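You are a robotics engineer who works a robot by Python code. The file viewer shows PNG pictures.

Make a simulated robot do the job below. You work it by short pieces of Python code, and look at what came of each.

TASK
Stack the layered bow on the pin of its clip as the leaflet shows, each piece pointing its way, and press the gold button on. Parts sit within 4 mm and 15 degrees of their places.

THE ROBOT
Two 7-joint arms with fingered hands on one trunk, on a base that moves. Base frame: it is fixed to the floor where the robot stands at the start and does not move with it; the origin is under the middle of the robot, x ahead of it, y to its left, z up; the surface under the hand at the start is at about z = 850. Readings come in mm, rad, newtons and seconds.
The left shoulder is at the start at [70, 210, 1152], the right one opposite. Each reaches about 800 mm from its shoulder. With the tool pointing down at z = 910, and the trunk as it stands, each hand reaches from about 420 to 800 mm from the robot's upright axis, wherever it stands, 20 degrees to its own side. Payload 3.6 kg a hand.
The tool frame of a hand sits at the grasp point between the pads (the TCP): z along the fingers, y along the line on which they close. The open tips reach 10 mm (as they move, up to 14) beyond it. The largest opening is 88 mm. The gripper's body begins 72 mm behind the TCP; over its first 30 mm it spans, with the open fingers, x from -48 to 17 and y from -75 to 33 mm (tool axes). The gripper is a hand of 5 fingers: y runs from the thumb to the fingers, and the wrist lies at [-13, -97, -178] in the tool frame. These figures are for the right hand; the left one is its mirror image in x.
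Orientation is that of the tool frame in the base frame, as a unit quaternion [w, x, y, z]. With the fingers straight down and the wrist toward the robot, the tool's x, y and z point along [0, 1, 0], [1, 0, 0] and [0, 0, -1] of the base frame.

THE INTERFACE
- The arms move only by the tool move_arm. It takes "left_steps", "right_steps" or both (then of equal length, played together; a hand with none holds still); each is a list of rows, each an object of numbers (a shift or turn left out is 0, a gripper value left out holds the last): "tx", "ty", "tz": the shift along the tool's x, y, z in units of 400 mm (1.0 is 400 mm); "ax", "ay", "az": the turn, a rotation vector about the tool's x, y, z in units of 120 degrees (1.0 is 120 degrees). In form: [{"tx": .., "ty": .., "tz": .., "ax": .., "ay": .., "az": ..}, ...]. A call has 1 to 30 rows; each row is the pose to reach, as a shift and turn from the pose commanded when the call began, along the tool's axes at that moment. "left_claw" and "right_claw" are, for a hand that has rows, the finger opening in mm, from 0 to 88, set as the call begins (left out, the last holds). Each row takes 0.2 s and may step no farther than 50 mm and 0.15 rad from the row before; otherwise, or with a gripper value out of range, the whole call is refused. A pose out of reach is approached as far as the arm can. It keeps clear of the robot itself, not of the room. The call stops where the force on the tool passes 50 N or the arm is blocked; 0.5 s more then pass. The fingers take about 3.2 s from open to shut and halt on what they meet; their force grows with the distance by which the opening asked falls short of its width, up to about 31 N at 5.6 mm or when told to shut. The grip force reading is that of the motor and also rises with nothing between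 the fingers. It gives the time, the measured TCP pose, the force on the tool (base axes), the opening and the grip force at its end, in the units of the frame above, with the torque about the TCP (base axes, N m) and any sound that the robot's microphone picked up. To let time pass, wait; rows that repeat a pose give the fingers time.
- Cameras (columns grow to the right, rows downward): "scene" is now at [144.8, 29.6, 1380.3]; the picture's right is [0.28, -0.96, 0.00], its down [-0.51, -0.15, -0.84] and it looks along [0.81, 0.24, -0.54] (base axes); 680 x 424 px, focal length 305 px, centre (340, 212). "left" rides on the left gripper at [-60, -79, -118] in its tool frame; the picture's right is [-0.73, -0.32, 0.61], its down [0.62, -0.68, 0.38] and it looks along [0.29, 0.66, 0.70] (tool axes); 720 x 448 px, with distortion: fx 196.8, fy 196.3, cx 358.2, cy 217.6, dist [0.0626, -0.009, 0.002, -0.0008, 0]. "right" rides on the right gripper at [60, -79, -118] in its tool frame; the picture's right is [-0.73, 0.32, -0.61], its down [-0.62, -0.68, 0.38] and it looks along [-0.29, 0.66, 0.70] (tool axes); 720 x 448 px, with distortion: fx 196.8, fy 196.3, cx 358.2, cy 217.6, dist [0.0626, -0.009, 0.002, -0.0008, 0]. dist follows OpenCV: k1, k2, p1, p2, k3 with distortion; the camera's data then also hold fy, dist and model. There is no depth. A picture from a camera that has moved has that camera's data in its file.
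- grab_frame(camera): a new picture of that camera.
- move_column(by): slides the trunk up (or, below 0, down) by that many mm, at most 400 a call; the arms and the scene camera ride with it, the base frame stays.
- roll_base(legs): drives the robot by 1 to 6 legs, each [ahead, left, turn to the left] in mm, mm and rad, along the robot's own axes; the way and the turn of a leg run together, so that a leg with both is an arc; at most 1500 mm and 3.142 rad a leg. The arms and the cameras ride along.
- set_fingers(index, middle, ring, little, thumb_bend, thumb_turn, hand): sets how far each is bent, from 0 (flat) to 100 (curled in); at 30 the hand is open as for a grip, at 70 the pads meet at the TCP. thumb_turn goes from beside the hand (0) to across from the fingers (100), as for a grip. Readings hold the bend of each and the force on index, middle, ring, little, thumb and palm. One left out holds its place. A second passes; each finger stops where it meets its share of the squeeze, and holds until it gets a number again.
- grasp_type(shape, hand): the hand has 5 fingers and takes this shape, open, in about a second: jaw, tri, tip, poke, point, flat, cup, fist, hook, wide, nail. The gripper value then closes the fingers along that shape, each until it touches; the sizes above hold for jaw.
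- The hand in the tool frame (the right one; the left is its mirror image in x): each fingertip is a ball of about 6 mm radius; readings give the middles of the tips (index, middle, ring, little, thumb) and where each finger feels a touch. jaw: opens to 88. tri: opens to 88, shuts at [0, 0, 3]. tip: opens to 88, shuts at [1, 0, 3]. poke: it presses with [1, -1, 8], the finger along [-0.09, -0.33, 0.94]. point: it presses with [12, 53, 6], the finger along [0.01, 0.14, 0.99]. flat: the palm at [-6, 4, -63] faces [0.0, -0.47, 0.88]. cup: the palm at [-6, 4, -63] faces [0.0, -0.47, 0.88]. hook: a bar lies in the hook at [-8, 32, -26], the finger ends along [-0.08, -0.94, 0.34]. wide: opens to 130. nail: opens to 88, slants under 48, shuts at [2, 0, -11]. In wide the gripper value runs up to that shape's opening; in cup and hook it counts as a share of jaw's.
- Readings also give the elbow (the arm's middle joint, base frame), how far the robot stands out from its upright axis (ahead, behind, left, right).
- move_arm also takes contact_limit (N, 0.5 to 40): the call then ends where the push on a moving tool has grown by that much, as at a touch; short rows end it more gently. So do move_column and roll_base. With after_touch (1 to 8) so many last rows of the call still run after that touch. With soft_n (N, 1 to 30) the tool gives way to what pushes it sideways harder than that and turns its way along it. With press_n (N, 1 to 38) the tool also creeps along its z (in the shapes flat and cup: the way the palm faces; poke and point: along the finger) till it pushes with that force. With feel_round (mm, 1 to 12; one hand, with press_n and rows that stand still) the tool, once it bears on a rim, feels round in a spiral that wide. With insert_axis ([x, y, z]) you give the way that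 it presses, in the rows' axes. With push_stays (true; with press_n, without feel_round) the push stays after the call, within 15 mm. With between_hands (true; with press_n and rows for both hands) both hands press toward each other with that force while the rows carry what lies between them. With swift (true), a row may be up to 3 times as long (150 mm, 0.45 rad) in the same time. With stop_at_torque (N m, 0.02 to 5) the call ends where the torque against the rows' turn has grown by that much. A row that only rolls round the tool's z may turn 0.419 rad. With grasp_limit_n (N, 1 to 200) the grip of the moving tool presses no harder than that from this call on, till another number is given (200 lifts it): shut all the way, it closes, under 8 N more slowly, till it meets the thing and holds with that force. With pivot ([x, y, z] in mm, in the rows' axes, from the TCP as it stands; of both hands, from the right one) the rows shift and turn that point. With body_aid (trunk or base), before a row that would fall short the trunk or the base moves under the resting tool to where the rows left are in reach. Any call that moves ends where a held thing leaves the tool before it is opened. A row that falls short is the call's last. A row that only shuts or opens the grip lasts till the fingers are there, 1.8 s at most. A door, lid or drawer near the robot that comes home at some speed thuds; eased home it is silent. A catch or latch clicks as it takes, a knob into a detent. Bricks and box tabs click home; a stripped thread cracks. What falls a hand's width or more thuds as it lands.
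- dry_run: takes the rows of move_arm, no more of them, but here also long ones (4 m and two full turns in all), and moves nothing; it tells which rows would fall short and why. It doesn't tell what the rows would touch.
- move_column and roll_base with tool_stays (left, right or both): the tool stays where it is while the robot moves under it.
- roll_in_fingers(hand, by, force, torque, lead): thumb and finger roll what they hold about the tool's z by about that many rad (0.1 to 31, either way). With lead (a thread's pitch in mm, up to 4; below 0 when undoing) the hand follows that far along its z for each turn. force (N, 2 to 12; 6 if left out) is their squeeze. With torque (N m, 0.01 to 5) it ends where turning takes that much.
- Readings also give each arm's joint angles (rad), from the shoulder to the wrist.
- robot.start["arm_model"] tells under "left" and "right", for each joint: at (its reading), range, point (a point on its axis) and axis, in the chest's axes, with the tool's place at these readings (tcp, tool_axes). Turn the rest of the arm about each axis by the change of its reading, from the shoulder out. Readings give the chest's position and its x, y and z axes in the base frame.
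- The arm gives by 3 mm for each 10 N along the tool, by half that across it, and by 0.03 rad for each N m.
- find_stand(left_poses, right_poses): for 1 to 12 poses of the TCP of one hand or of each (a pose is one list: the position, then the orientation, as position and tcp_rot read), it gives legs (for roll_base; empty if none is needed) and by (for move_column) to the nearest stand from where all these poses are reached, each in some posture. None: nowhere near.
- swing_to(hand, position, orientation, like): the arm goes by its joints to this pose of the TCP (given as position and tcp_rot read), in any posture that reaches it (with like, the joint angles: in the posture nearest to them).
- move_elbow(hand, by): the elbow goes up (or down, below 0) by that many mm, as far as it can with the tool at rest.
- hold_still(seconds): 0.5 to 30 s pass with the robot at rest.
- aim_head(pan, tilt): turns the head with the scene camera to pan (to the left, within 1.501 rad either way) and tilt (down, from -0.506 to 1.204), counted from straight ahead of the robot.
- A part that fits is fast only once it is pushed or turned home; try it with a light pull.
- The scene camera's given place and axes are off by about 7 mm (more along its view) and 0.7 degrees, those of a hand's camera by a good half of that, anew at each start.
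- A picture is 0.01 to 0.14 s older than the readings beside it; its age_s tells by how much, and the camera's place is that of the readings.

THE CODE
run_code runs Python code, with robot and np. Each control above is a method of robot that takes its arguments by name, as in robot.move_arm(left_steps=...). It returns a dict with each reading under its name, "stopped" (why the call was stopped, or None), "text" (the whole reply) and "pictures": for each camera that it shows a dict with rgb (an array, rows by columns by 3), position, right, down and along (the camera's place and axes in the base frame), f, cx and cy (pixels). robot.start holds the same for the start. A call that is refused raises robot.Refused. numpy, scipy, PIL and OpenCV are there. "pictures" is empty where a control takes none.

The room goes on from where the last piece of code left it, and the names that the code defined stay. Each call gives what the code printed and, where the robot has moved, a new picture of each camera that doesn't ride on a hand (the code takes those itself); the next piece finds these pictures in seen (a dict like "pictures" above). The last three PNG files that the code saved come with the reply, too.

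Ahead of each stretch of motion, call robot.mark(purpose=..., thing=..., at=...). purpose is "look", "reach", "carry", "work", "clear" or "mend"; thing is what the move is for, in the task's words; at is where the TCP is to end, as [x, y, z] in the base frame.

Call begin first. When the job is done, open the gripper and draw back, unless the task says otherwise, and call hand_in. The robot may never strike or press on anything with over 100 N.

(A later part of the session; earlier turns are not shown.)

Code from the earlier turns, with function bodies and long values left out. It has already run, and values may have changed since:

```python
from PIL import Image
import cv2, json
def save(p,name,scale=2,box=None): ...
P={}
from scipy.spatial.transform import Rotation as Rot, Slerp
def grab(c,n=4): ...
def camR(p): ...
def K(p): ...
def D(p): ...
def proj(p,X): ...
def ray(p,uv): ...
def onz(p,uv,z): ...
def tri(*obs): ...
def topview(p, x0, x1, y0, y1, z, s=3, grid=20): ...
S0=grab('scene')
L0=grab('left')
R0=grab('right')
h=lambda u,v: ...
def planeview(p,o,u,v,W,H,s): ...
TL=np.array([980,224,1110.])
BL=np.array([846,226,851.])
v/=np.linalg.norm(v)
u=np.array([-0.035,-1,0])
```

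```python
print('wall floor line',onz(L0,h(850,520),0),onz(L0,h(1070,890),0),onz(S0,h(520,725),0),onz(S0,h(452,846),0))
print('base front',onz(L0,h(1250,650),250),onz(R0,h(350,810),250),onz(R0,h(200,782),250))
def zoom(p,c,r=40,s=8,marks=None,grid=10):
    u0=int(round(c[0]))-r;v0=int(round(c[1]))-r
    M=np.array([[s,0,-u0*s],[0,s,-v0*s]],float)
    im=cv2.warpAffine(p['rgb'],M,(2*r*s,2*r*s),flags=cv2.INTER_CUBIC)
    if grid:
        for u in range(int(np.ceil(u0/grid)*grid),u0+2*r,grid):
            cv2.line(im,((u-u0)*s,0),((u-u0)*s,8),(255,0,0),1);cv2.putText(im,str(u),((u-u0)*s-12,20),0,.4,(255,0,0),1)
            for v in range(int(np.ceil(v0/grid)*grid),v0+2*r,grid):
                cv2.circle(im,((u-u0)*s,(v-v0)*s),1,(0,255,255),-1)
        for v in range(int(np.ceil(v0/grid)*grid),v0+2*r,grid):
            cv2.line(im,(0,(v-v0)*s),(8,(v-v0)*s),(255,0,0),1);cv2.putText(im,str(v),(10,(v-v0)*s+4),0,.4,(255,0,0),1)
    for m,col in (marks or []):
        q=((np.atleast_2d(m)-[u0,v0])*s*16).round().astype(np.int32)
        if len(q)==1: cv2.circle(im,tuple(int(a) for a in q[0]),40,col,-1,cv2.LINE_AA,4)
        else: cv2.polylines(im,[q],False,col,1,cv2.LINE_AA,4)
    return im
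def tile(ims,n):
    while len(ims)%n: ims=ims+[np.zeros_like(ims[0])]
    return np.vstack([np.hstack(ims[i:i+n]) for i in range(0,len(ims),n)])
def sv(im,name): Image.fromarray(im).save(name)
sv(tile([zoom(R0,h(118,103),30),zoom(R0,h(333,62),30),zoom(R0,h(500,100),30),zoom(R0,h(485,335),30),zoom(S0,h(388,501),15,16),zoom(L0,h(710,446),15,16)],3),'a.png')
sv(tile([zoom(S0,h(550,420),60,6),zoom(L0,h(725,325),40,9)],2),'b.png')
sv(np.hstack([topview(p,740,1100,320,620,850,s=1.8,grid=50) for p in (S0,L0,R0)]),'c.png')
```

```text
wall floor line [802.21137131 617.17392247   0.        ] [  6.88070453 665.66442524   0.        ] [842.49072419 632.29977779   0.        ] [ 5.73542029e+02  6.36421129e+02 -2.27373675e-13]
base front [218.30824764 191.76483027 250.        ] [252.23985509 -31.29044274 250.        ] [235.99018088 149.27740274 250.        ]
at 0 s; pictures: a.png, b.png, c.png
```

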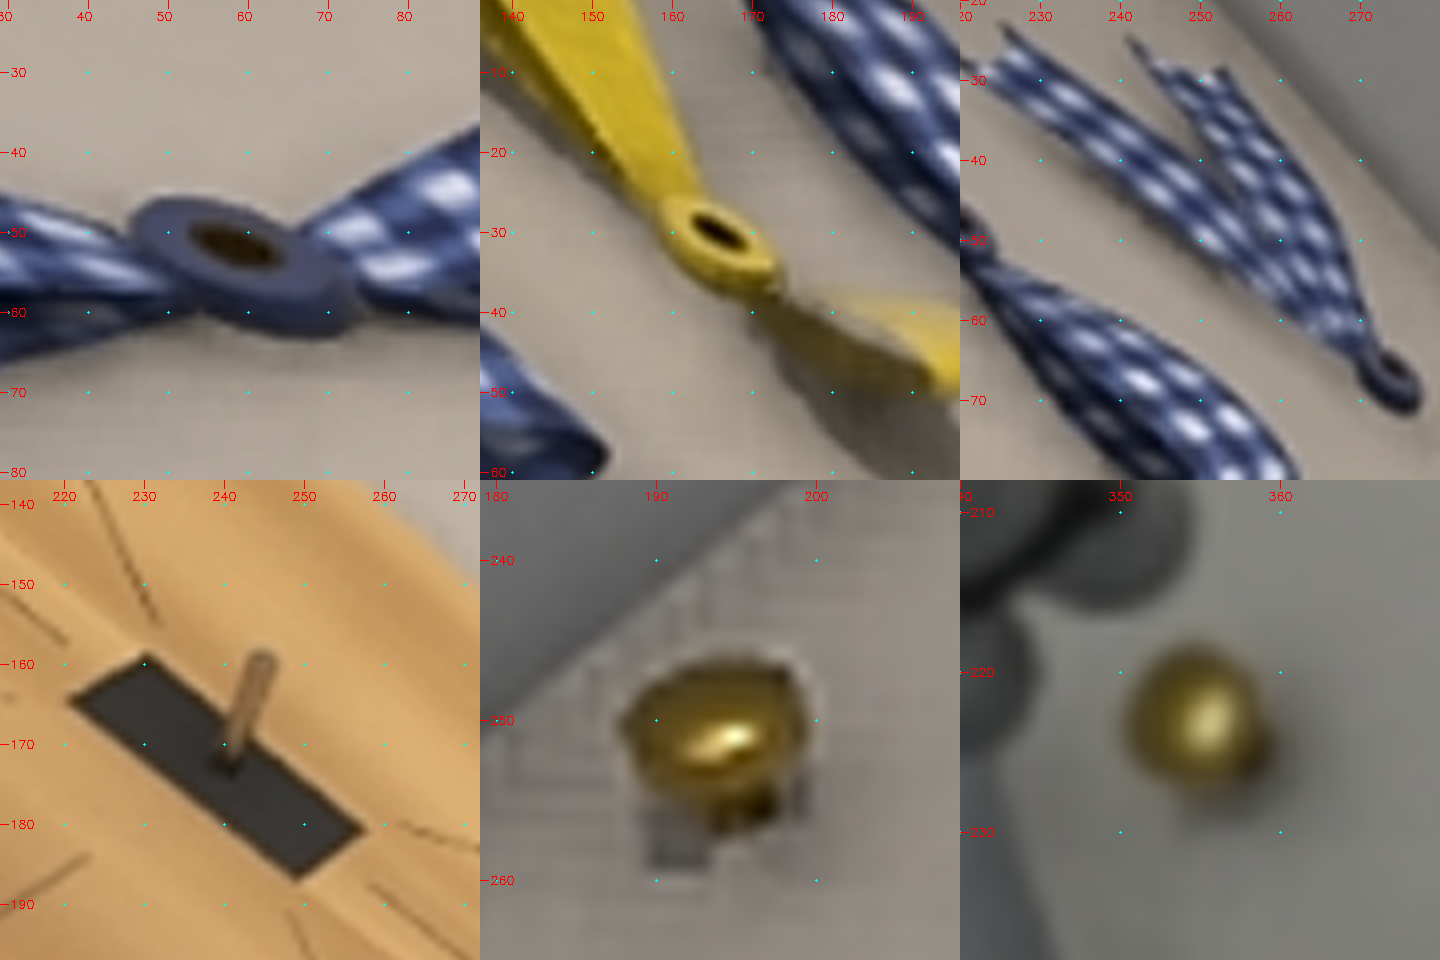

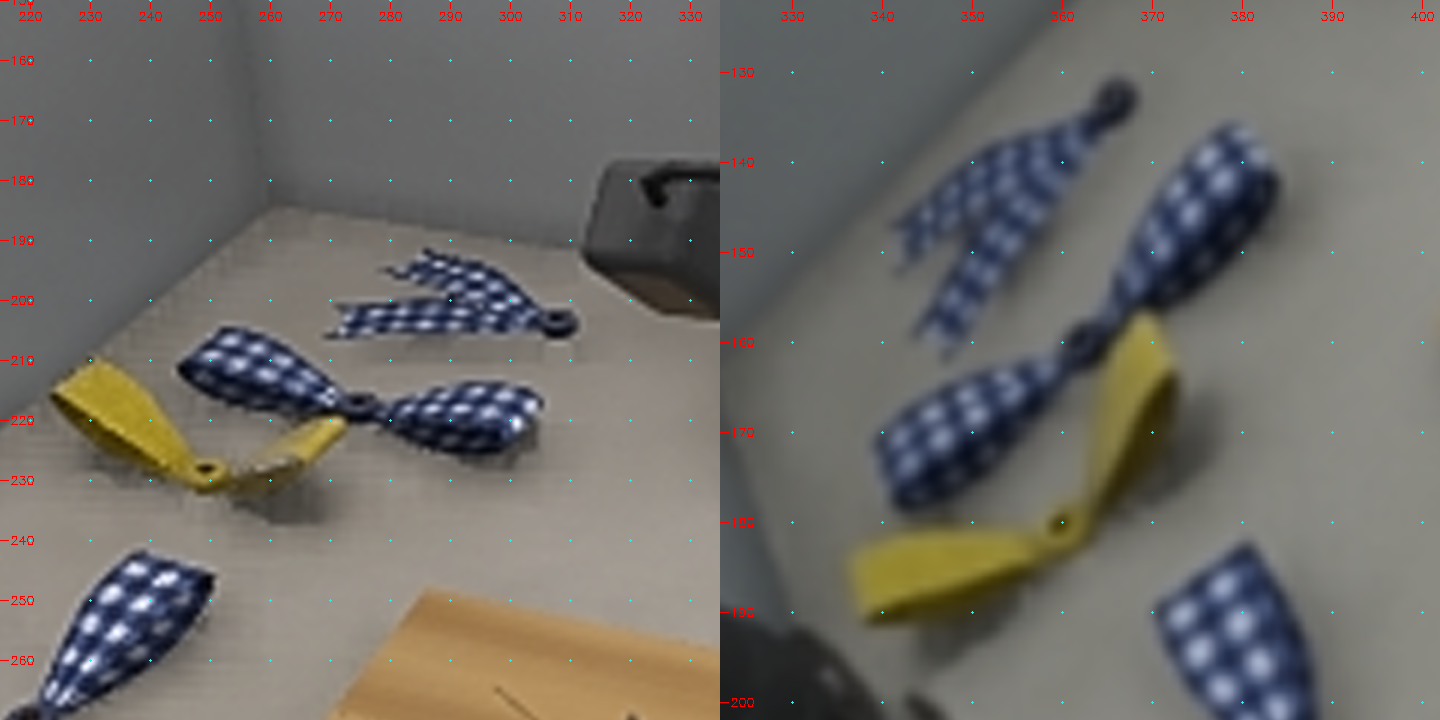

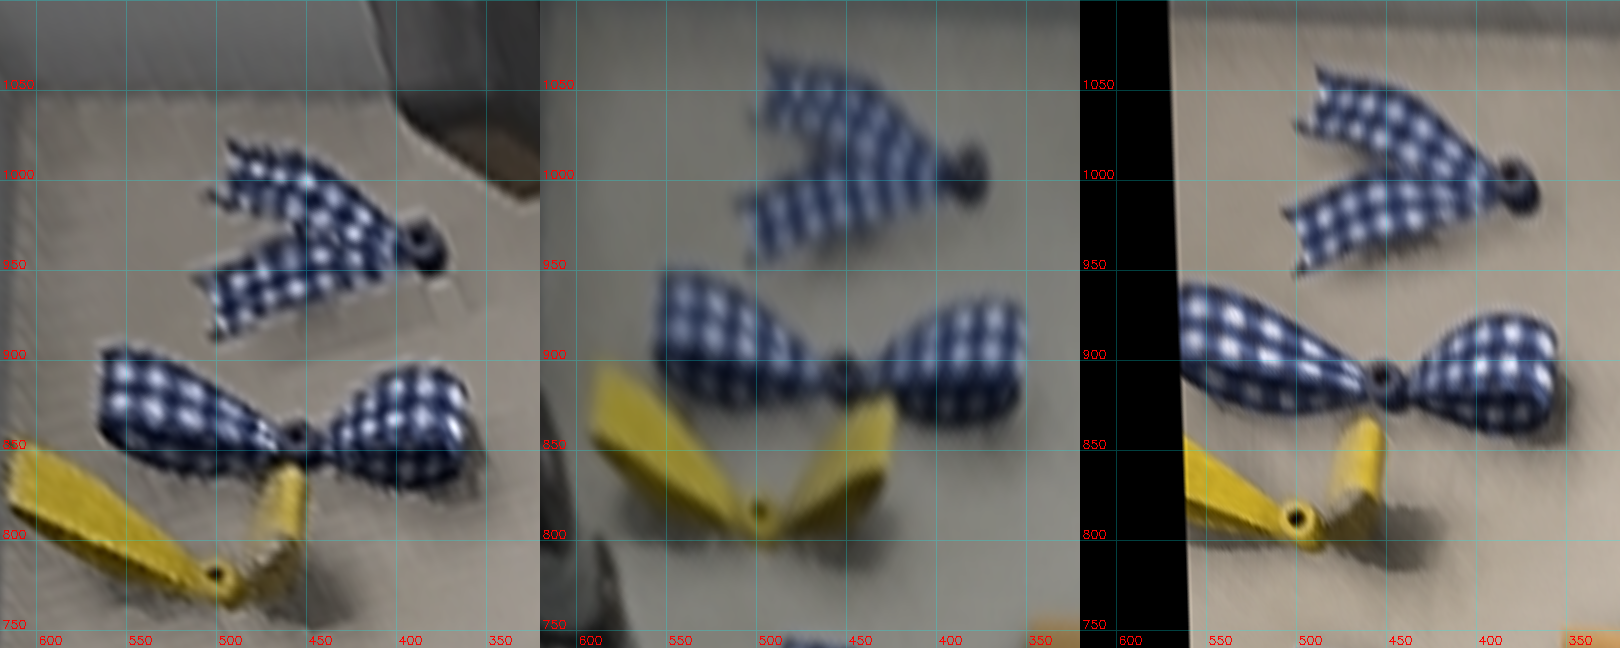

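```python
feat={
'pintop':[(641,540),(927,251),(491,318)],
'bFL':[(466,642),(907,430),(71,303)],
'bFR':[(727,718),(1215,231),(492,560)],
'bBL':[(573,498),(806,317),(428,202)],
'bBR':[None,(992,157),(639,388)],
'blue1':[(441,541),(776,424),(118,103)],
'blue2':[(551,436),(726,321),(439,97)],
'yellow':[(501,458),(720,362),(333,62)],
'tails':[(617,408),(733,267),(549,135)],
'green':[(848,681),(1260,107),(633,551)],
'red':[(885,571),(1116,61),(710,459)],
'lTL':[(710,267),(708,42),(746,44)],
'lBL':[(682,473),(837,229),(585,261)],
'tFL':[(229,612),(749,578),None],
}
for i,(p,nm) in enumerate(zip((S0,L0,R0),'abc')):
    ims=[]
    for k,f in feat.items():
        if f[i] is None: continue
        im=zoom(p,h(*f[i]),10,15,grid=5);cv2.putText(im,k,(120,290),0,.6,(255,0,255),2);ims.append(im)
    sv(tile(ims,5),nm+'.png')
```

```text
at 0 s; pictures: a.png, b.png, c.png
```

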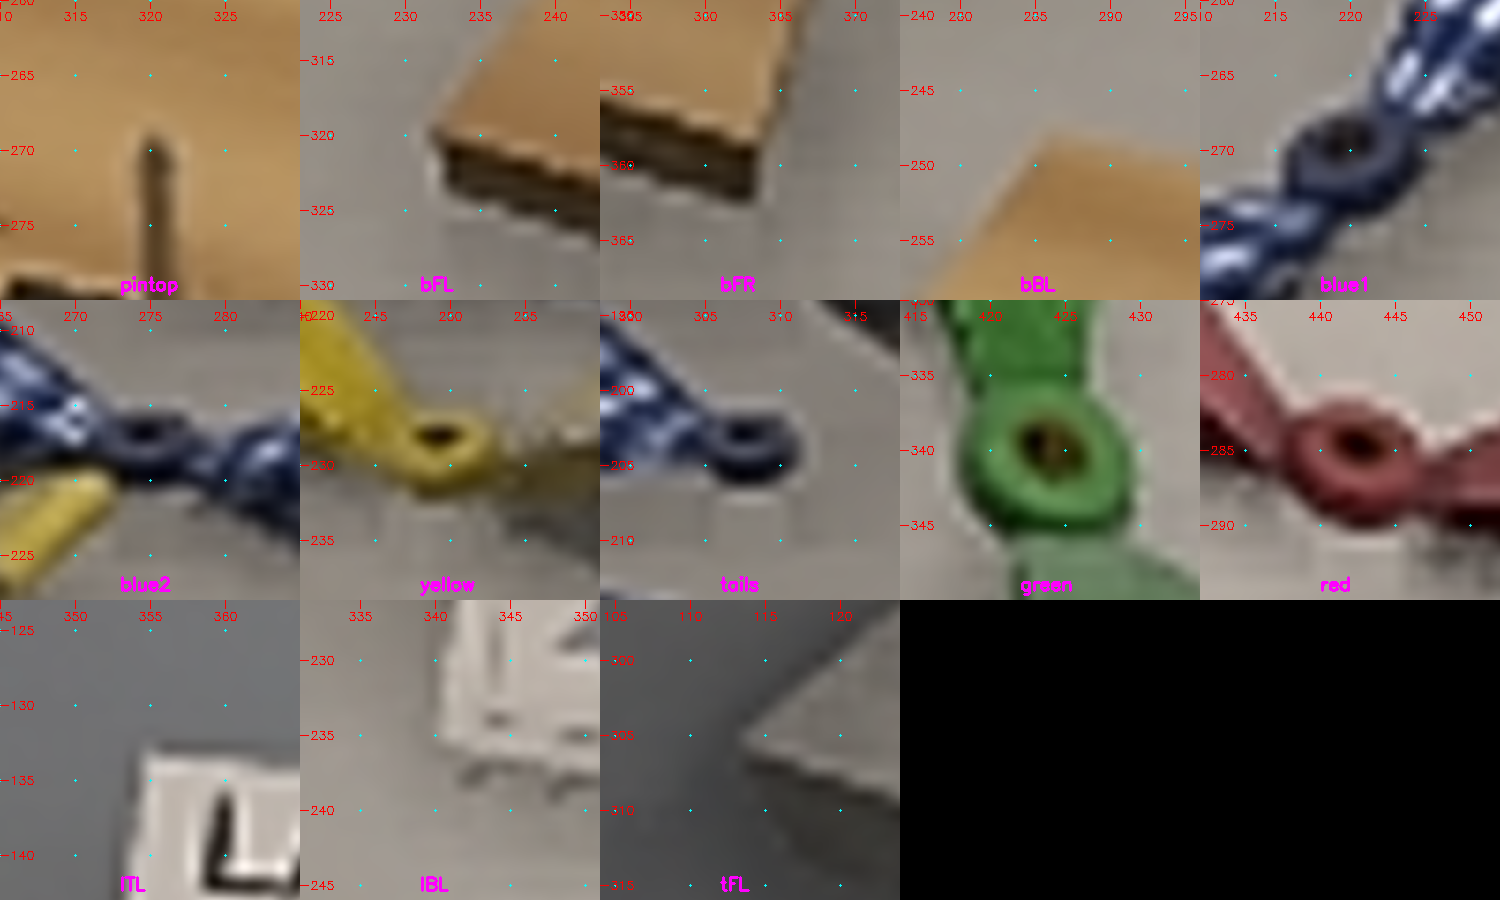

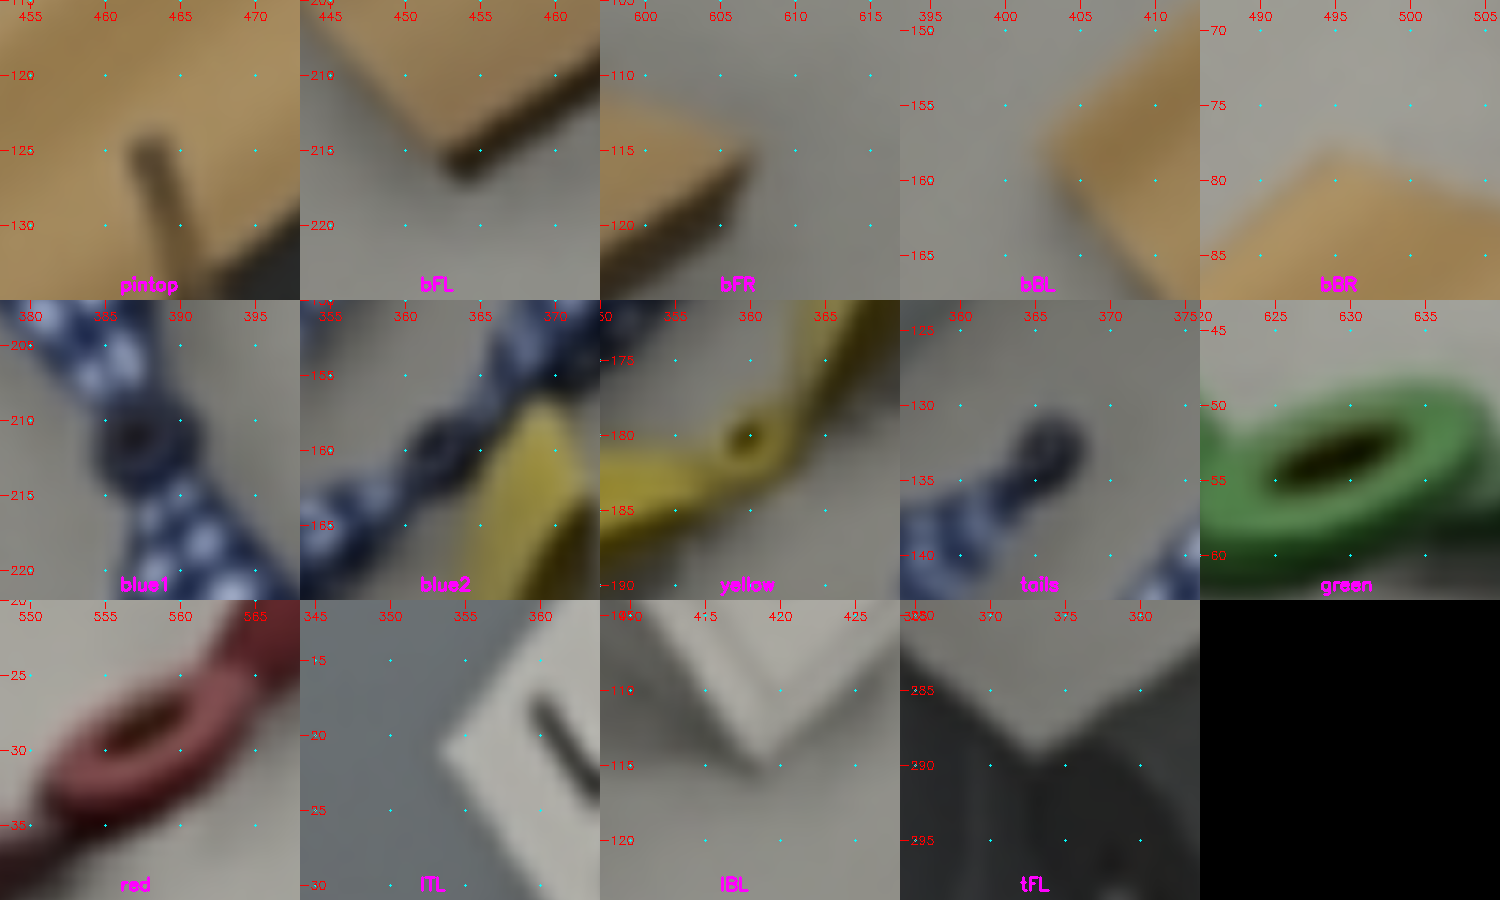

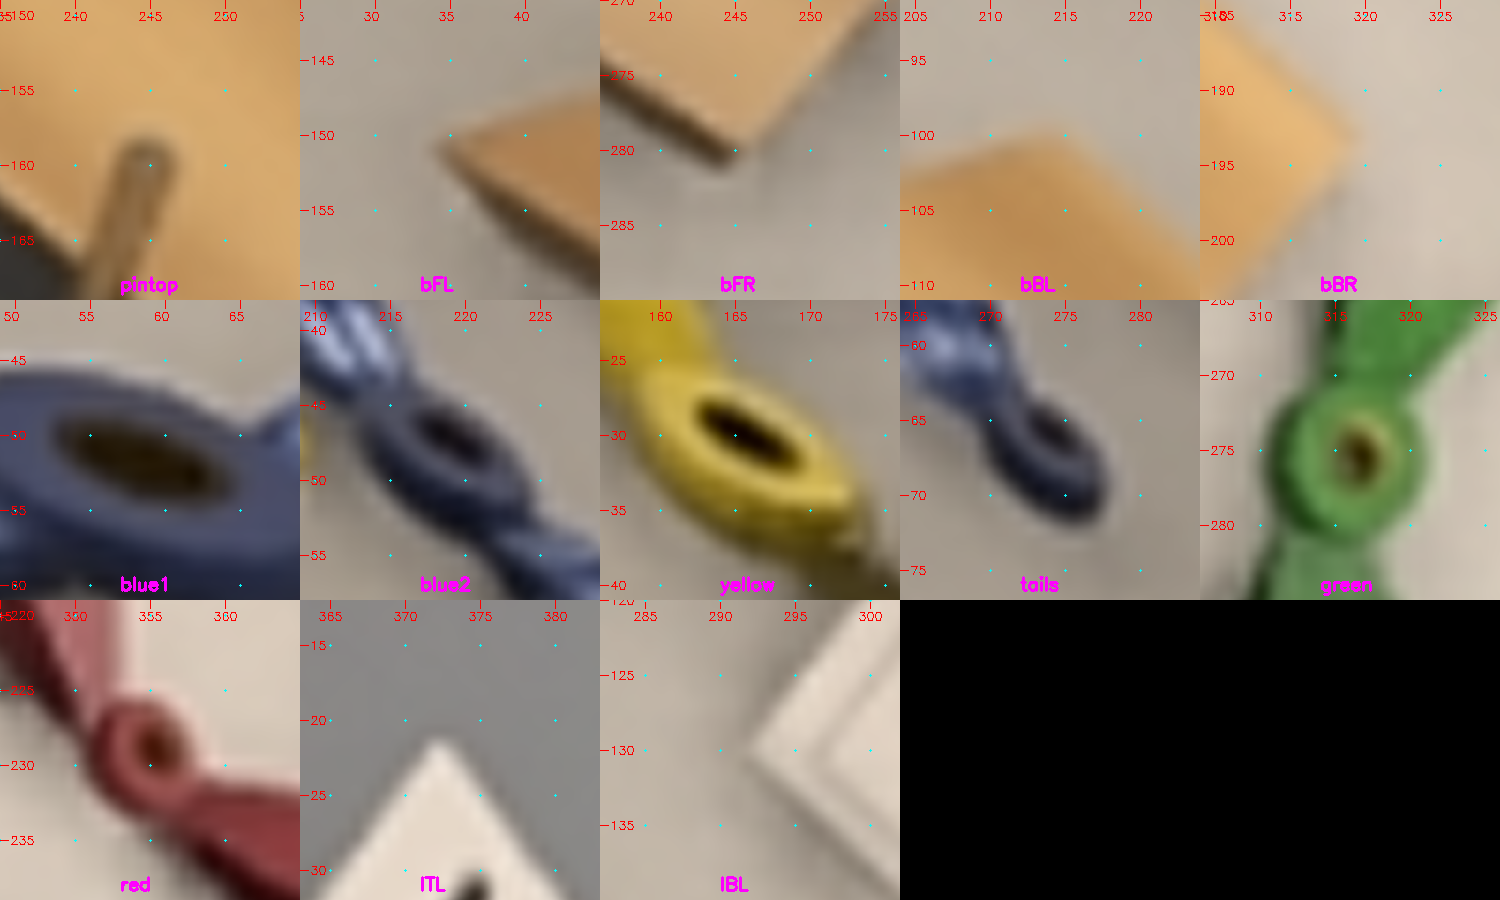

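```python
from scipy.optimize import least_squares
PIC={'S0':('scene',S0),'L0':('left',L0),'R0':('right',R0)}
OBS={'S0':dict(pintop=(320.2,269.9),bFL=(231.6,320.1),bFR=(363.5,358.7),bBL=(285.7,247.8),blue1=(219.9,269.6),blue2=(274.6,216.9),yellow=(249.2,228.0),tails=(307.5,202.9),green=(424.0,339.7),red=(442.4,284.6),lTL=(354.6,133.1),lBL=(340.2,235.8),tFL=(113.2,305.7)),
'L0':dict(pintop=(462.9,125.0),bFL=(453.0,215.0),bFR=(607.6,114.9),bBL=(402.0,158.0),bBR=(495.0,77.8),blue1=(387.0,211.2),blue2=(362.0,159.9),yellow=(359.7,180.2),tails=(365.8,132.9),green=(629.0,53.4),red=(557.8,28.8),lTL=(353.2,21.0),lBL=(418.4,114.8),tFL=(373.0,289.7)),
'R0':dict(pintop=(244.7,159.7),bFL=(33.8,150.6),bFR=(246.0,280.3),bBL=(214.0,99.6),bBR=(319.6,193.2),blue1=(58.3,51.7),blue2=(219.0,47.3),yellow=(165.9,30.0),tails=(274.0,66.0),green=(316.5,275.3),red=(355.2,228.9),lTL=(372.3,20.9),lBL=(291.9,130.0))}
ZC=dict(bFL='board',bFR='board',bBL='board',bBR='board',blue1='hub',blue2='hub',yellow='hub',tails='hub',green='hub',red='hub')
TOOLOBS=[]  # (pic, uv, world xyz, sigma px)
ZK={}       # known heights by class
def corr(p,c,e=None):
    q=dict(p);R=camR(p)
    if e is not None: c=c+e
    q['position']=p['position']+R@c[:3];R2=R@Rot.from_rotvec(c[3:6]).as_matrix()
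    q['right'],q['down'],q['along']=R2.T; return q
def BA(verbose=True):
    global CAL,LM,CP
    cams=['scene','left','right'];pics=list(OBS)
    names=sorted({k for o in OBS.values() for k in o if sum(k in oo for oo in OBS.values())>1 or k in ZC})
    cls=sorted({ZC[n] for n in names if n in ZC})
    X0=[]
    for n in names:
        ob=[(PIC[k][1],OBS[k][n]) for k in pics if n in OBS[k]]
        X0.append(tri(*ob)[0] if len(ob)>1 else onz(*ob[0],850))
    x0=np.r_[np.zeros(18+6*len(pics)),np.ravel(X0),[850]*len(cls)]
    def un(x):
        C={c:x[6*i:6*i+6] for i,c in enumerate(cams)};E={k:x[18+6*i:24+6*i] for i,k in enumerate(pics)}
        o=18+6*len(pics);L={n:x[o+3*i:o+3*i+3] for i,n in enumerate(names)};Z=dict(zip(cls,x[o+3*len(names):]));return C,E,L,Z
    def f(x,rep=False):
        C,E,L,Z=un(x);r=[]
        for c in cams:
            s=(6,.012) if c=='scene' else (3,.006); r+=list(C[c][:3]/s[0])+list(C[c][3:]/s[1])
        for k in pics:
            s=(1.5,.003) if PIC[k][0]=='scene' else (.5,.0015)
            r+=list(E[k][:3]/s[0])+list(E[k][3:]/s[1])
            q=corr(PIC[k][1],C[PIC[k][0]],E[k]);ns=[n for n in OBS[k] if n in L]
            e=proj(q,[L[n] for n in ns])-np.array([OBS[k][n] for n in ns]);r+=list(e.ravel()/.35)
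            if rep: print(k,'rms %.2f'%np.sqrt((e**2).mean()),{n:tuple(a.round(1)) for n,a in zip(ns,e) if np.abs(a).max()>.8},E[k][:3].round(1),np.degrees(E[k][3:]).round(2))
        for (cam,p),uv,X,sg in TOOLOBS:
            e=proj(corr(p,C[cam]),X)[0]-uv;r+=list(e/sg)
            if rep: print('tool',e.round(1))
        for n in names:
            if n in ZC: r.append((L[n][2]-Z[ZC[n]])/.3)
        for c in ZK:
            if c in Z: r.append((Z[c]-ZK[c][0])/ZK[c][1])
        return np.array(r)
    s=least_squares(f,x0,x_scale='jac',loss='soft_l1',f_scale=2.5);CAL,E,LM,Z=un(s.x)
    CP={k:corr(PIC[k][1],CAL[PIC[k][0]],E[k]) for k in pics}
    if verbose:
        f(s.x,True);sd=un(np.sqrt(np.diag(np.linalg.pinv(s.jac.T@s.jac))))
        for c in cams: print(c,CAL[c][:3].round(1),np.degrees(CAL[c][3:]).round(2),'sd',sd[0][c][:3].round(1))
        for n in names: print(n,LM[n].round(1),sd[2][n].round(1))
        print(Z)
np.set_printoptions(suppress=True,linewidth=160,legacy='1.25') if int(np.__version__[0])>1 else np.set_printoptions(suppress=True,linewidth=160)
BA()
```

```text
S0 rms 0.17 {} [ 0.1 -0.1  0.3] [0.05 0.05 0.04]
L0 rms 0.22 {} [-0.   0.  -0.1] [-0.01  0.    0.  ]
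R0 rms 0.12 {} [-0.  -0.   0.1] [ 0.01  0.02 -0.  ]
scene [ 2.3 -0.9  4.4] [0.8  0.9  0.61] sd [3.4 3.2 4. ]
left [-0.3  0.5 -4.6] [-0.09  0.07  0.05] sd [2.6 2.6 2.6]
right [-1.6 -0.8  2.6] [ 0.16  0.33 -0.06] sd [2.5 2.3 2.8]
bBL [748.  347.5 855.5] [6.9 3.4 6. ]
bBR [735.9  65.8 855.6] [6.7 3.7 6. ]
bFL [496.9 356.7 855.6] [3.8 3.  6. ]
bFR [485.4  75.8 855.4] [3.6 3.1 6. ]
blue1 [628.  475.  850.5] [5.5 4.5 6.3]
blue2 [892.2 450.8 850.5] [9.2 4.7 6.3]
green [559.1 -30.6 850.6] [4.6 4.4 6.3]
lBL [856.9 222.3 845.3] [8.6 3.3 6.6]
lTL [1008.5  220.1 1108.4] [9.9 3.5 3.6]
pintop [641.8 210.6 901.1] [5.2 2.6 5.5]
red [723.9 -66.6 850.5] [6.8 5.1 6.3]
tFL [446.8 596.2 882.7] [4.2 6.4 6.9]
tails [1004.5  379.6  850.5] [11.   4.4  6.3]
yellow [814.2 497.3 850.5] [8.1 5.  6.3]
{'board': 855.5433025504775, 'hub': 850.5163948626533}
at 0 s; pictures: none, as the robot has not moved
```

```python
S,L,R=CP['S0'],CP['L0'],CP['R0']
for uv in [(905,603),(916,598),(1229,435),(1243,444),(1288,411),(1300,418)]: print('L leg',onz(L,h(*uv),0).round())
for uv in [(141,490),(160,478),(494,673),(524,693)]: print('R leg',onz(R,h(*uv),0).round())
print('wall',onz(L,h(850,520),0).round(),onz(L,h(1070,890),0).round(),onz(S,h(520,725),0).round(),onz(S,h(452,846),0).round(),onz(R,h(0,515),0).round())
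print('table',onz(S,(113.2,305.7),847).round(),onz(S,(260,184),847).round())
sv(np.hstack([topview(p,-300,700,-400,700,0,s=.7,grid=100) for p in (L,R)]),'a.png')
sv(np.hstack([topview(p,-300,400,-400,400,280,s=1,grid=50) for p in (L,R)]),'b.png')
sv(np.hstack([topview(p,490,950,330,620,880,s=1.8,grid=50) for p in (S,L,R)]),'c.png')
```

```text
L leg [519. 620.   0.]
L leg [517. 587.   0.]
L leg [ 506. -152.    0.]
L leg [ 480. -150.    0.]
L leg [ 495. -243.    0.]
L leg [ 475. -241.   -0.]
R leg [512. 583.   0.]
R leg [541. 584.   0.]
R leg [ 486. -154.    0.]
R leg [ 478. -245.    0.]
wall [797. 617.   0.] [ -0. 666.   0.] [884. 628.   0.] [612. 636.   0.] [407. 656.   0.]
table [467. 637. 847.] [1101.  613.  847.]
at 0 s; pictures: a.png, b.png, c.png
```

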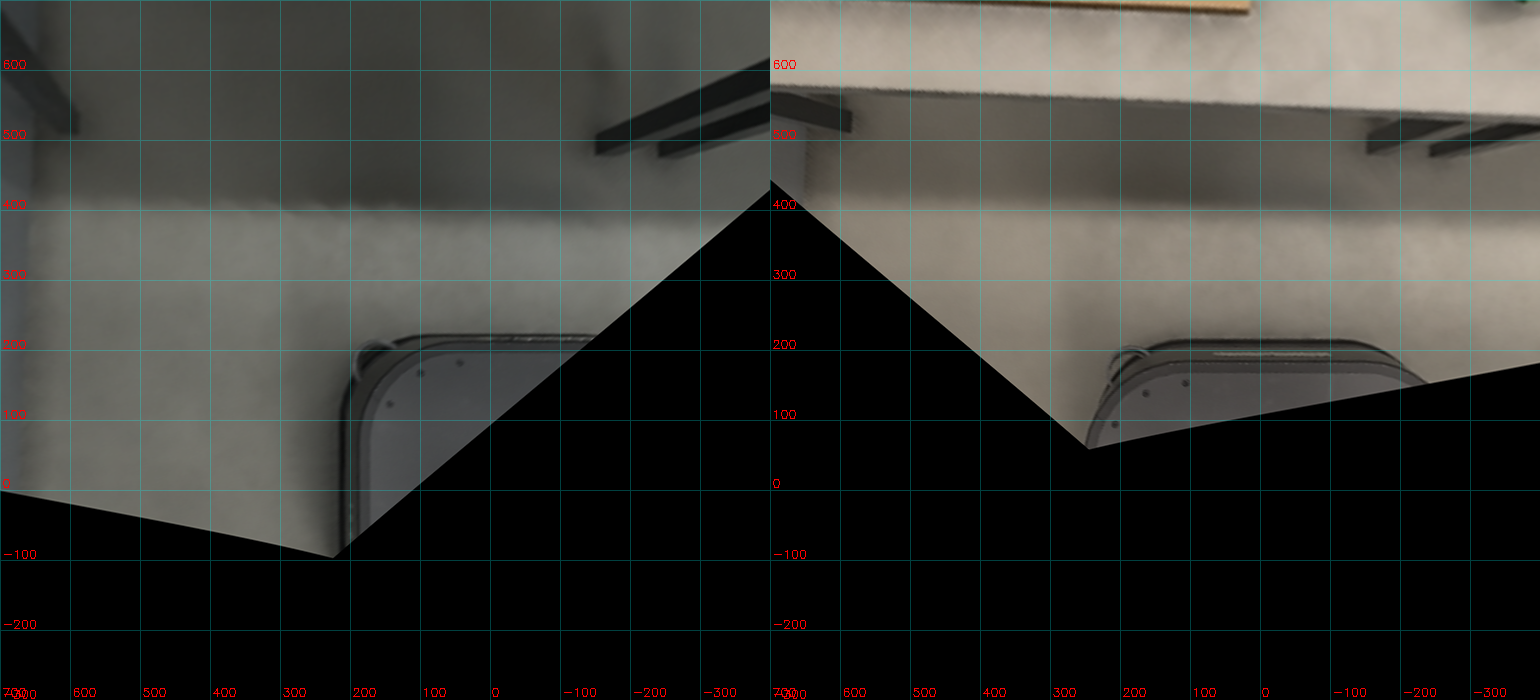

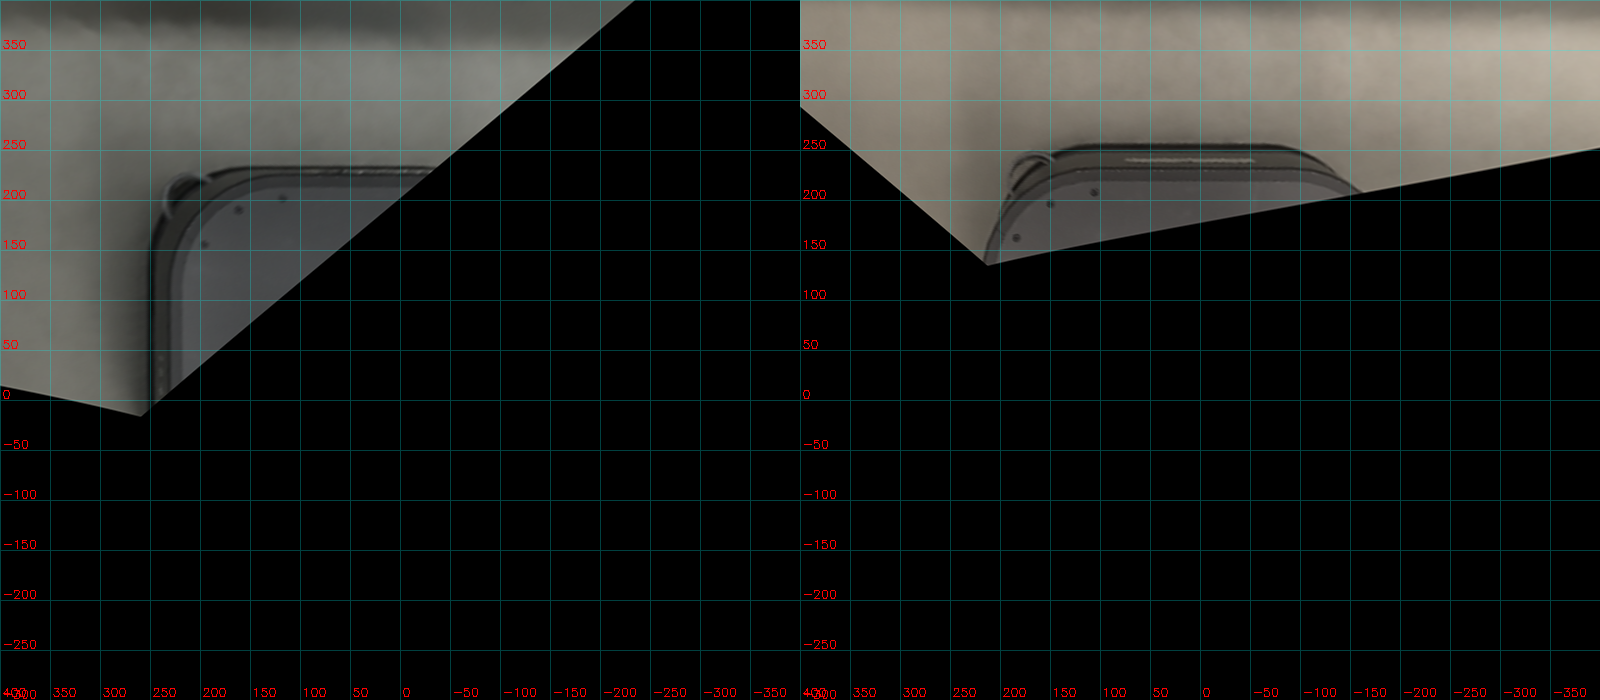

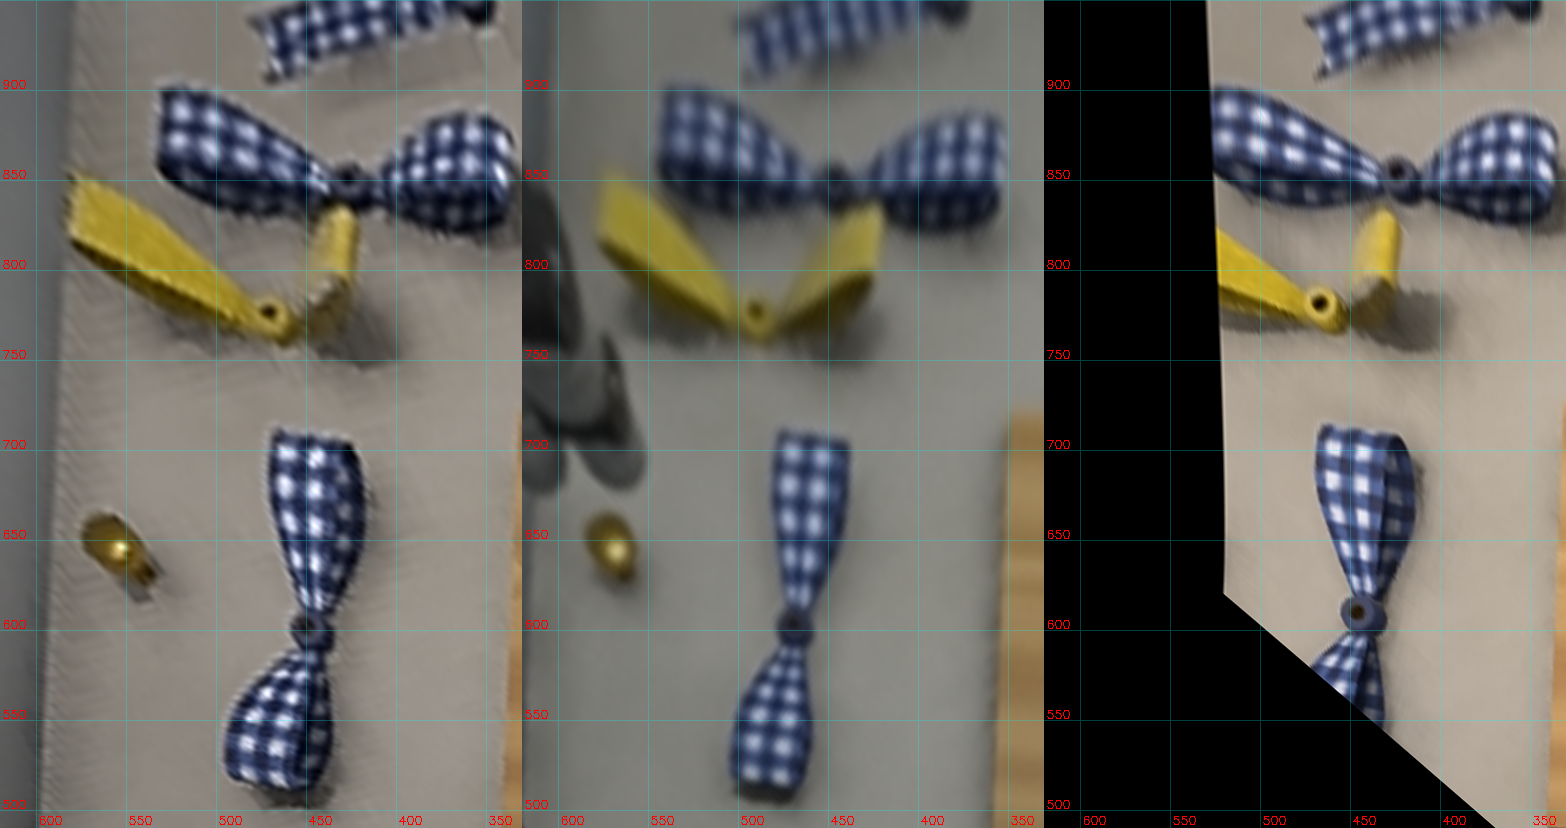

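```python
AM=robot.start['arm_model']
R_down=np.array([[0,1,0],[1,0,0],[0,0,-1.]]).T
def Ry(yaw,pitch=0,roll=0):  # yaw = azimuth of tool y (deg)
    return Rot.from_euler('z',yaw,degrees=True).as_matrix()@R_down@Rot.from_euler('xy',[pitch,roll],degrees=True).as_matrix()
def q_of(Rm):
    q=Rot.from_matrix(Rm).as_quat();return [float(q[3]),*map(float,q[:3])]
def R_of(q): return Rot.from_quat([q[1],q[2],q[3],q[0]]).as_matrix()
def rodr(a,t):
    a=np.array(a,float);a/=np.linalg.norm(a);Kk=np.array([[0,-a[2],a[1]],[a[2],0,-a[0]],[-a[1],a[0],0]]);return np.eye(3)+np.sin(t)*Kk+(1-np.cos(t))*Kk@Kk
def fk(hand,q):
    m=AM[hand];Rm=np.eye(3);t=np.zeros(3);pts=[];axs=[]
    for i in range(7):
        p=np.array(m['point'][i]);pts.append(Rm@p+t);axs.append(Rm@np.array(m['axis'][i]))
        Ri=rodr(m['axis'][i],q[i]-m['at'][i]);t=Rm@(p-Ri@p)+t;Rm=Rm@Ri
    return Rm@np.array(m['tcp'])+t,Rm@np.array(m['tool_axes']).T,np.array(pts),np.array(axs)
def ik(hand,pos,Rt,q0,it=60,center=0.15):
    q=np.array(q0,float);rg=np.array(AM[hand]['range']);mid=rg.mean(1);hw=(rg[:,1]-rg[:,0])/2
    for k in range(it):
        p,Rm,pts,axs=fk(hand,q)
        e=np.r_[(pos-p)/300,cv2.Rodrigues(Rt@Rm.T)[0].ravel()]
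        J=np.vstack([np.cross(axs,p-pts).T/300,axs.T])
        Ji=J.T@np.linalg.inv(J@J.T+1e-4*np.eye(6))
        g=-((q-mid)/hw)**5/hw
        dq=Ji@e+(center if k<it-6 else 0)*(np.eye(7)-Ji@J)@g
        dq*=min(1,.3/np.abs(dq).max());q=np.clip(q+dq,rg[:,0],rg[:,1])
    p,Rm,pts,axs=fk(hand,q)
    return q,np.linalg.norm(pos-p)+300*np.linalg.norm(cv2.Rodrigues(Rt@Rm.T)[0]),np.minimum(q-rg[:,0],rg[:,1]-q).min(),pts
poses=[('tails',[1000,378,848],-3),('pin1',[640,210,915],88),('pin1d',[640,210,862],88),('b1',[626,473,848],81),('pin2',[640,210,915],28),('b2',[888,449,848],-2),('pin3',[640,210,915],-32),('pin3d',[640,210,875],-32),('y',[811,495,848],-2),('pin4',[640,210,915],-2),('btn',[645,565,865],30)]
print(robot.find_stand(right_poses=[list(map(float,p))+q_of(Ry(y)) for n,p,y in poses])['text'])
def test(bx,by,hd,cz,hand='right',show=False,poses=poses):
    Rz=Rot.from_euler('z',hd,degrees=True).as_matrix();c=np.array([bx,by,cz]);q=AM[hand]['at'];worst=9
    for n,p,y in poses:
        q,err,mg,pts=ik(hand,Rz.T@(np.array(p)-c),Rz.T@Ry(y),q,it=30,center=.5)
        if show: print(n,q.round(2),round(err,1),round(mg,2),'elbow',(Rz@pts[3]+c).round())
        worst=min(worst,mg if err<1 else -err/100)
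    return worst
import time;t0=time.time()
res=[]
for bx in (220,270):
  for by in (130,200):
    for hd in (30,45,60):
      for cz in (1152,1220,1280):
        res.append((round(test(bx,by,hd,cz),2),bx,by,hd,cz))
res.sort(reverse=True);print(res,time.time()-t0)
test(*res[0][1:],show=True)
```

```text
legs: None
by: None
code8:26: RuntimeWarning: divide by zero encountered in scalar divide
  dq*=min(1,.3/np.abs(dq).max());q=np.clip(q+dq,rg[:,0],rg[:,1])
[(-0.5, 270, 130, 30, 1152), (-0.63, 270, 130, 45, 1220), (-0.64, 270, 200, 30, 1220), (-0.75, 220, 200, 30, 1152), (-0.78, 220, 200, 30, 1220), (-0.91, 270, 200, 30, 1280), (-1.2, 220, 200, 45, 1220), (-1.21, 220, 200, 45, 1280), (-1.56, 220, 130, 60, 1220), (-1.76, 270, 130, 45, 1152), (-1.79, 270, 200, 30, 1152), (-1.92, 270, 200, 45, 1280), (-2.16, 270, 200, 45, 1220), (-2.23, 270, 130, 60, 1280), (-2.26, 270, 130, 60, 1220), (-2.29, 220, 200, 45, 1152), (-2.69, 220, 200, 60, 1280), (-2.73, 220, 130, 60, 1152), (-2.86, 220, 200, 60, 1220), (-3.25, 270, 200, 60, 1280), (-3.73, 220, 200, 60, 1152), (-4.45, 270, 200, 45, 1152), (-4.63, 270, 130, 60, 1152), (-4.78, 270, 200, 60, 1152), (-5.06, 270, 200, 60, 1220), (-9.07, 220, 130, 30, 1280), (-19.03, 270, 130, 30, 1280), (-19.03, 220, 130, 30, 1152), (-19.48, 220, 130, 45, 1220), (-20.01, 220, 130, 45, 1280), (-20.5, 220, 130, 45, 1152), (-20.77, 220, 200, 30, 1280), (-21.15, 220, 130, 30, 1220), (-21.17, 270, 130, 30, 1220), (-21.64, 220, 130, 60, 1280), (-22.03, 270, 130, 45, 1280)] 4.505241394042969
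tails [ 1.41 -0.01 -1.98  0.33 -1.85  0.97 -1.95] 36.4 0.3 elbow [ 680.  156. 1091.]
pin1 [ 1.72  1.1  -1.99  2.45 -2.05  0.74 -2.64] 0.0 0.07 elbow [ 706. -165. 1165.]
pin1d [ 1.42  1.09 -1.87  2.38 -2.24  0.74 -2.65] 0.0 0.13 elbow [ 705. -163. 1119.]
b1 [ 1.49  0.17 -1.88  1.62 -2.17  0.76 -2.28] 0.0 0.57 elbow [ 712.  112. 1119.]
pin2 [ 2.14  0.5  -2.41  2.51 -2.37  1.23 -0.85] 50.2 0.0 elbow [ 714.   -9. 1283.]
b2 [ 1.43 -0.16 -1.95  0.48 -1.99  1.12 -1.7 ] 0.0 0.24 elbow [ 652.  193. 1100.]
pin3 [ 2.29  0.   -2.42  2.29 -1.48  1.17 -0.14] 0.0 0.14 elbow [ 638.  118. 1339.]
pin3d [ 2.15 -0.03 -2.46  2.25 -1.6   1.18 -0.05] 0.0 0.1 elbow [ 654.  137. 1302.]
y [ 1.45 -0.28 -2.    0.56 -1.98  1.22 -1.53] 0.0 0.12 elbow [ 625.  218. 1105.]
pin4 [ 2.3   0.11 -2.45  2.47 -1.94  1.16 -0.32] 0.0 0.04 elbow [ 654.   89. 1339.]
btn [ 1.54 -0.34 -1.96  1.   -2.07  1.16 -1.56] 0.0 0.06 elbow [ 613.  231. 1133.]
at 0 s; pictures: scene
```

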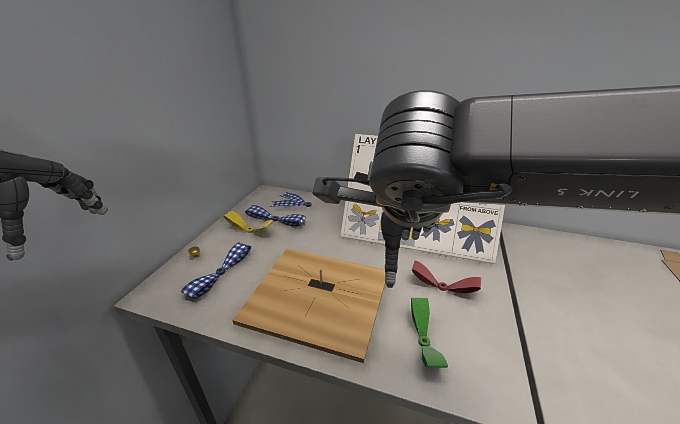

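```python
def ik(hand,pos,Rt,q0,it=60,center=0.15):
    q=np.array(q0,float);rg=np.array(AM[hand]['range']);mid=rg.mean(1);hw=(rg[:,1]-rg[:,0])/2
    for k in range(it):
        p,Rm,pts,axs=fk(hand,q)
        e=np.r_[(pos-p)/300,cv2.Rodrigues(Rt@Rm.T)[0].ravel()]
        J=np.vstack([np.cross(axs,p-pts).T/300,axs.T])
        Ji=J.T@np.linalg.inv(J@J.T+(1e-4+.1*e@e)*np.eye(6))
        g=np.exp(-(q-rg[:,0])/.25)-np.exp(-(rg[:,1]-q)/.25)
        n=np.linalg.svd(J)[2][-1]
        dq=Ji@e+(center if k<it-6 else 0)*n*(n@g)
        dq*=min(1,.3/(np.abs(dq).max()+1e-9));q=np.clip(q+dq,rg[:,0],rg[:,1])
    p,Rm,pts,axs=fk(hand,q)
    return q,np.linalg.norm(pos-p)+300*np.linalg.norm(cv2.Rodrigues(Rt@Rm.T)[0]),np.minimum(q-rg[:,0],rg[:,1]-q).min(),pts
for j4 in (0.035,.2,.4,.6,.8,2.2,2.35,2.5):
    q=np.array(AM['right']['at']);q[3]=j4;pts=fk('right',q)[2];print(j4,np.linalg.norm(pts[5]-pts[1]).round(),end='; ')
print()
res=[]
for bx in (240,270,300):
  for by in (170,220,270):
    for hd in (15,25,35,45):
      for cz in (1152,1220,1280):
        res.append((round(test(bx,by,hd,cz),2),bx,by,hd,cz))
res.sort(reverse=True);print(res[:12]);test(*res[0][1:],show=True)
res=[]
for bx in (200,250,300):
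  for by in (0,70,140):
    for hd in (-30,-15,0,15):
      for cz in (1152,1220,1280):
        res.append((round(test(bx,by,hd,cz,'left'),2),bx,by,hd,cz))
res.sort(reverse=True);print(res[:12]);test(*res[0][1:],hand='left',show=True)
```

```text
0.035 599.0; 0.2 601.0; 0.4 598.0; 0.6 589.0; 0.8 574.0; 2.2 323.0; 2.35 285.0; 2.5 244.0; 
[(-0.41, 240, 170, 35, 1220), (-0.42, 240, 220, 25, 1220), (-0.43, 300, 220, 15, 1220), (-0.45, 270, 270, 15, 1220), (-0.47, 300, 170, 25, 1220), (-0.47, 240, 170, 25, 1152), (-0.53, 240, 170, 35, 1280), (-0.56, 270, 170, 35, 1220), (-0.64, 270, 220, 15, 1152), (-0.65, 270, 270, 15, 1280), (-0.68, 270, 170, 35, 1280), (-0.72, 300, 170, 35, 1220)]
tails [ 1.3   0.17 -1.99  0.34 -1.87  0.82 -1.94] 32.2 0.31 elbow [ 671.  183. 1126.]
pin1 [ 1.52  1.38 -2.05  2.38 -2.15  0.59 -2.87] 0.0 0.13 elbow [ 656. -159. 1202.]
pin1d [ 1.35  1.3  -2.05  2.28 -2.37  0.49 -2.75] 0.0 0.24 elbow [ 667. -142. 1183.]
b1 [ 1.31  0.41 -1.88  1.68 -2.38  0.7  -2.27] 0.0 0.48 elbow [ 703.  117. 1138.]
pin2 [ 1.54  1.08 -2.18  2.51 -2.79  1.41 -1.27] 41.2 0.0 elbow [ 702.  -81. 1197.]
b2 [ 1.35  0.1  -1.96  0.67 -2.11  1.03 -1.57] 0.0 0.39 elbow [ 664.  203. 1141.]
pin3 [ 2.01  0.29 -2.56  2.35 -1.88  1.32  0.02] 0.0 0.0 elbow [ 688.  137. 1325.]
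pin3d [ 1.86  0.29 -2.57  2.28 -1.98  1.36  0.05] 2.5 0.0 elbow [ 700.  143. 1281.]
y [ 1.39 -0.01 -2.05  0.8  -2.09  1.14 -1.36] 0.0 0.28 elbow [ 646.  230. 1151.]
pin4 [ 1.95  0.49 -2.57  2.5  -2.36  1.41 -0.34] 16.0 0.0 elbow [ 711.   82. 1301.]
btn [ 1.47 -0.1  -2.06  1.21 -2.23  1.1  -1.39] 0.0 0.3 elbow [ 631.  253. 1176.]
[(-1.11, 300, 140, 0, 1220), (-1.19, 250, 70, -15, 1152), (-1.2, 200, 140, -30, 1220), (-1.24, 300, 70, 0, 1220), (-1.25, 250, 70, -15, 1220), (-1.27, 300, 140, 0, 1152), (-1.41, 250, 140, -15, 1220), (-1.45, 300, 0, 0, 1152), (-1.47, 250, 0, -15, 1152), (-1.5, 300, 70, 0, 1152), (-1.77, 250, 140, -30, 1220), (-1.81, 300, 70, -15, 1220)]
tails [ 1.03  0.43 -1.06  0.81  0.84 -0.8   0.34] 0.0 0.62 elbow [ 623.  454. 1084.]
pin1 [ 2.24 -0.4  -2.57  2.01  2.21 -0.9   3.  ] 38.7 0.0 elbow [ 600.  214. 1373.]
pin1d [ 2.   -0.38 -2.57  1.92  2.   -0.97  3.  ] 110.9 0.0 elbow [ 632.  220. 1314.]
b1 [ 1.68  0.99 -2.52  2.28  0.82 -1.41  2.94] 66.3 0.0 elbow [ 551.  596. 1218.]
pin2 [ 1.94  0.01 -2.38  2.37  1.04 -1.38  2.92] 0.0 0.04 elbow [ 662.  333. 1312.]
b2 [ 1.31  0.95 -1.83  1.48  0.87 -0.6   0.95] 0.0 0.74 elbow [ 561.  582. 1163.]
pin3 [ 1.39  0.81 -1.98  2.49  0.41 -1.18  1.4 ] 0.0 0.02 elbow [ 592.  553. 1169.]
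pin3d [ 1.2   0.82 -1.92  2.41  0.28 -1.15  1.34] 0.0 0.11 elbow [ 577.  555. 1128.]
y [ 1.15  1.23 -1.69  1.74  0.74 -0.61  0.95] 0.0 0.77 elbow [ 485.  628. 1165.]
pin4 [ 1.85  0.28 -2.4   2.48  0.58 -1.36  2.44] 0.0 0.03 elbow [ 663.  415. 1282.]
btn [ 1.05  1.68 -1.8   2.24  0.3  -0.9   1.72] 0.0 0.28 elbow [ 359.  656. 1218.]
at 0 s; pictures: none, as the robot has not moved
```

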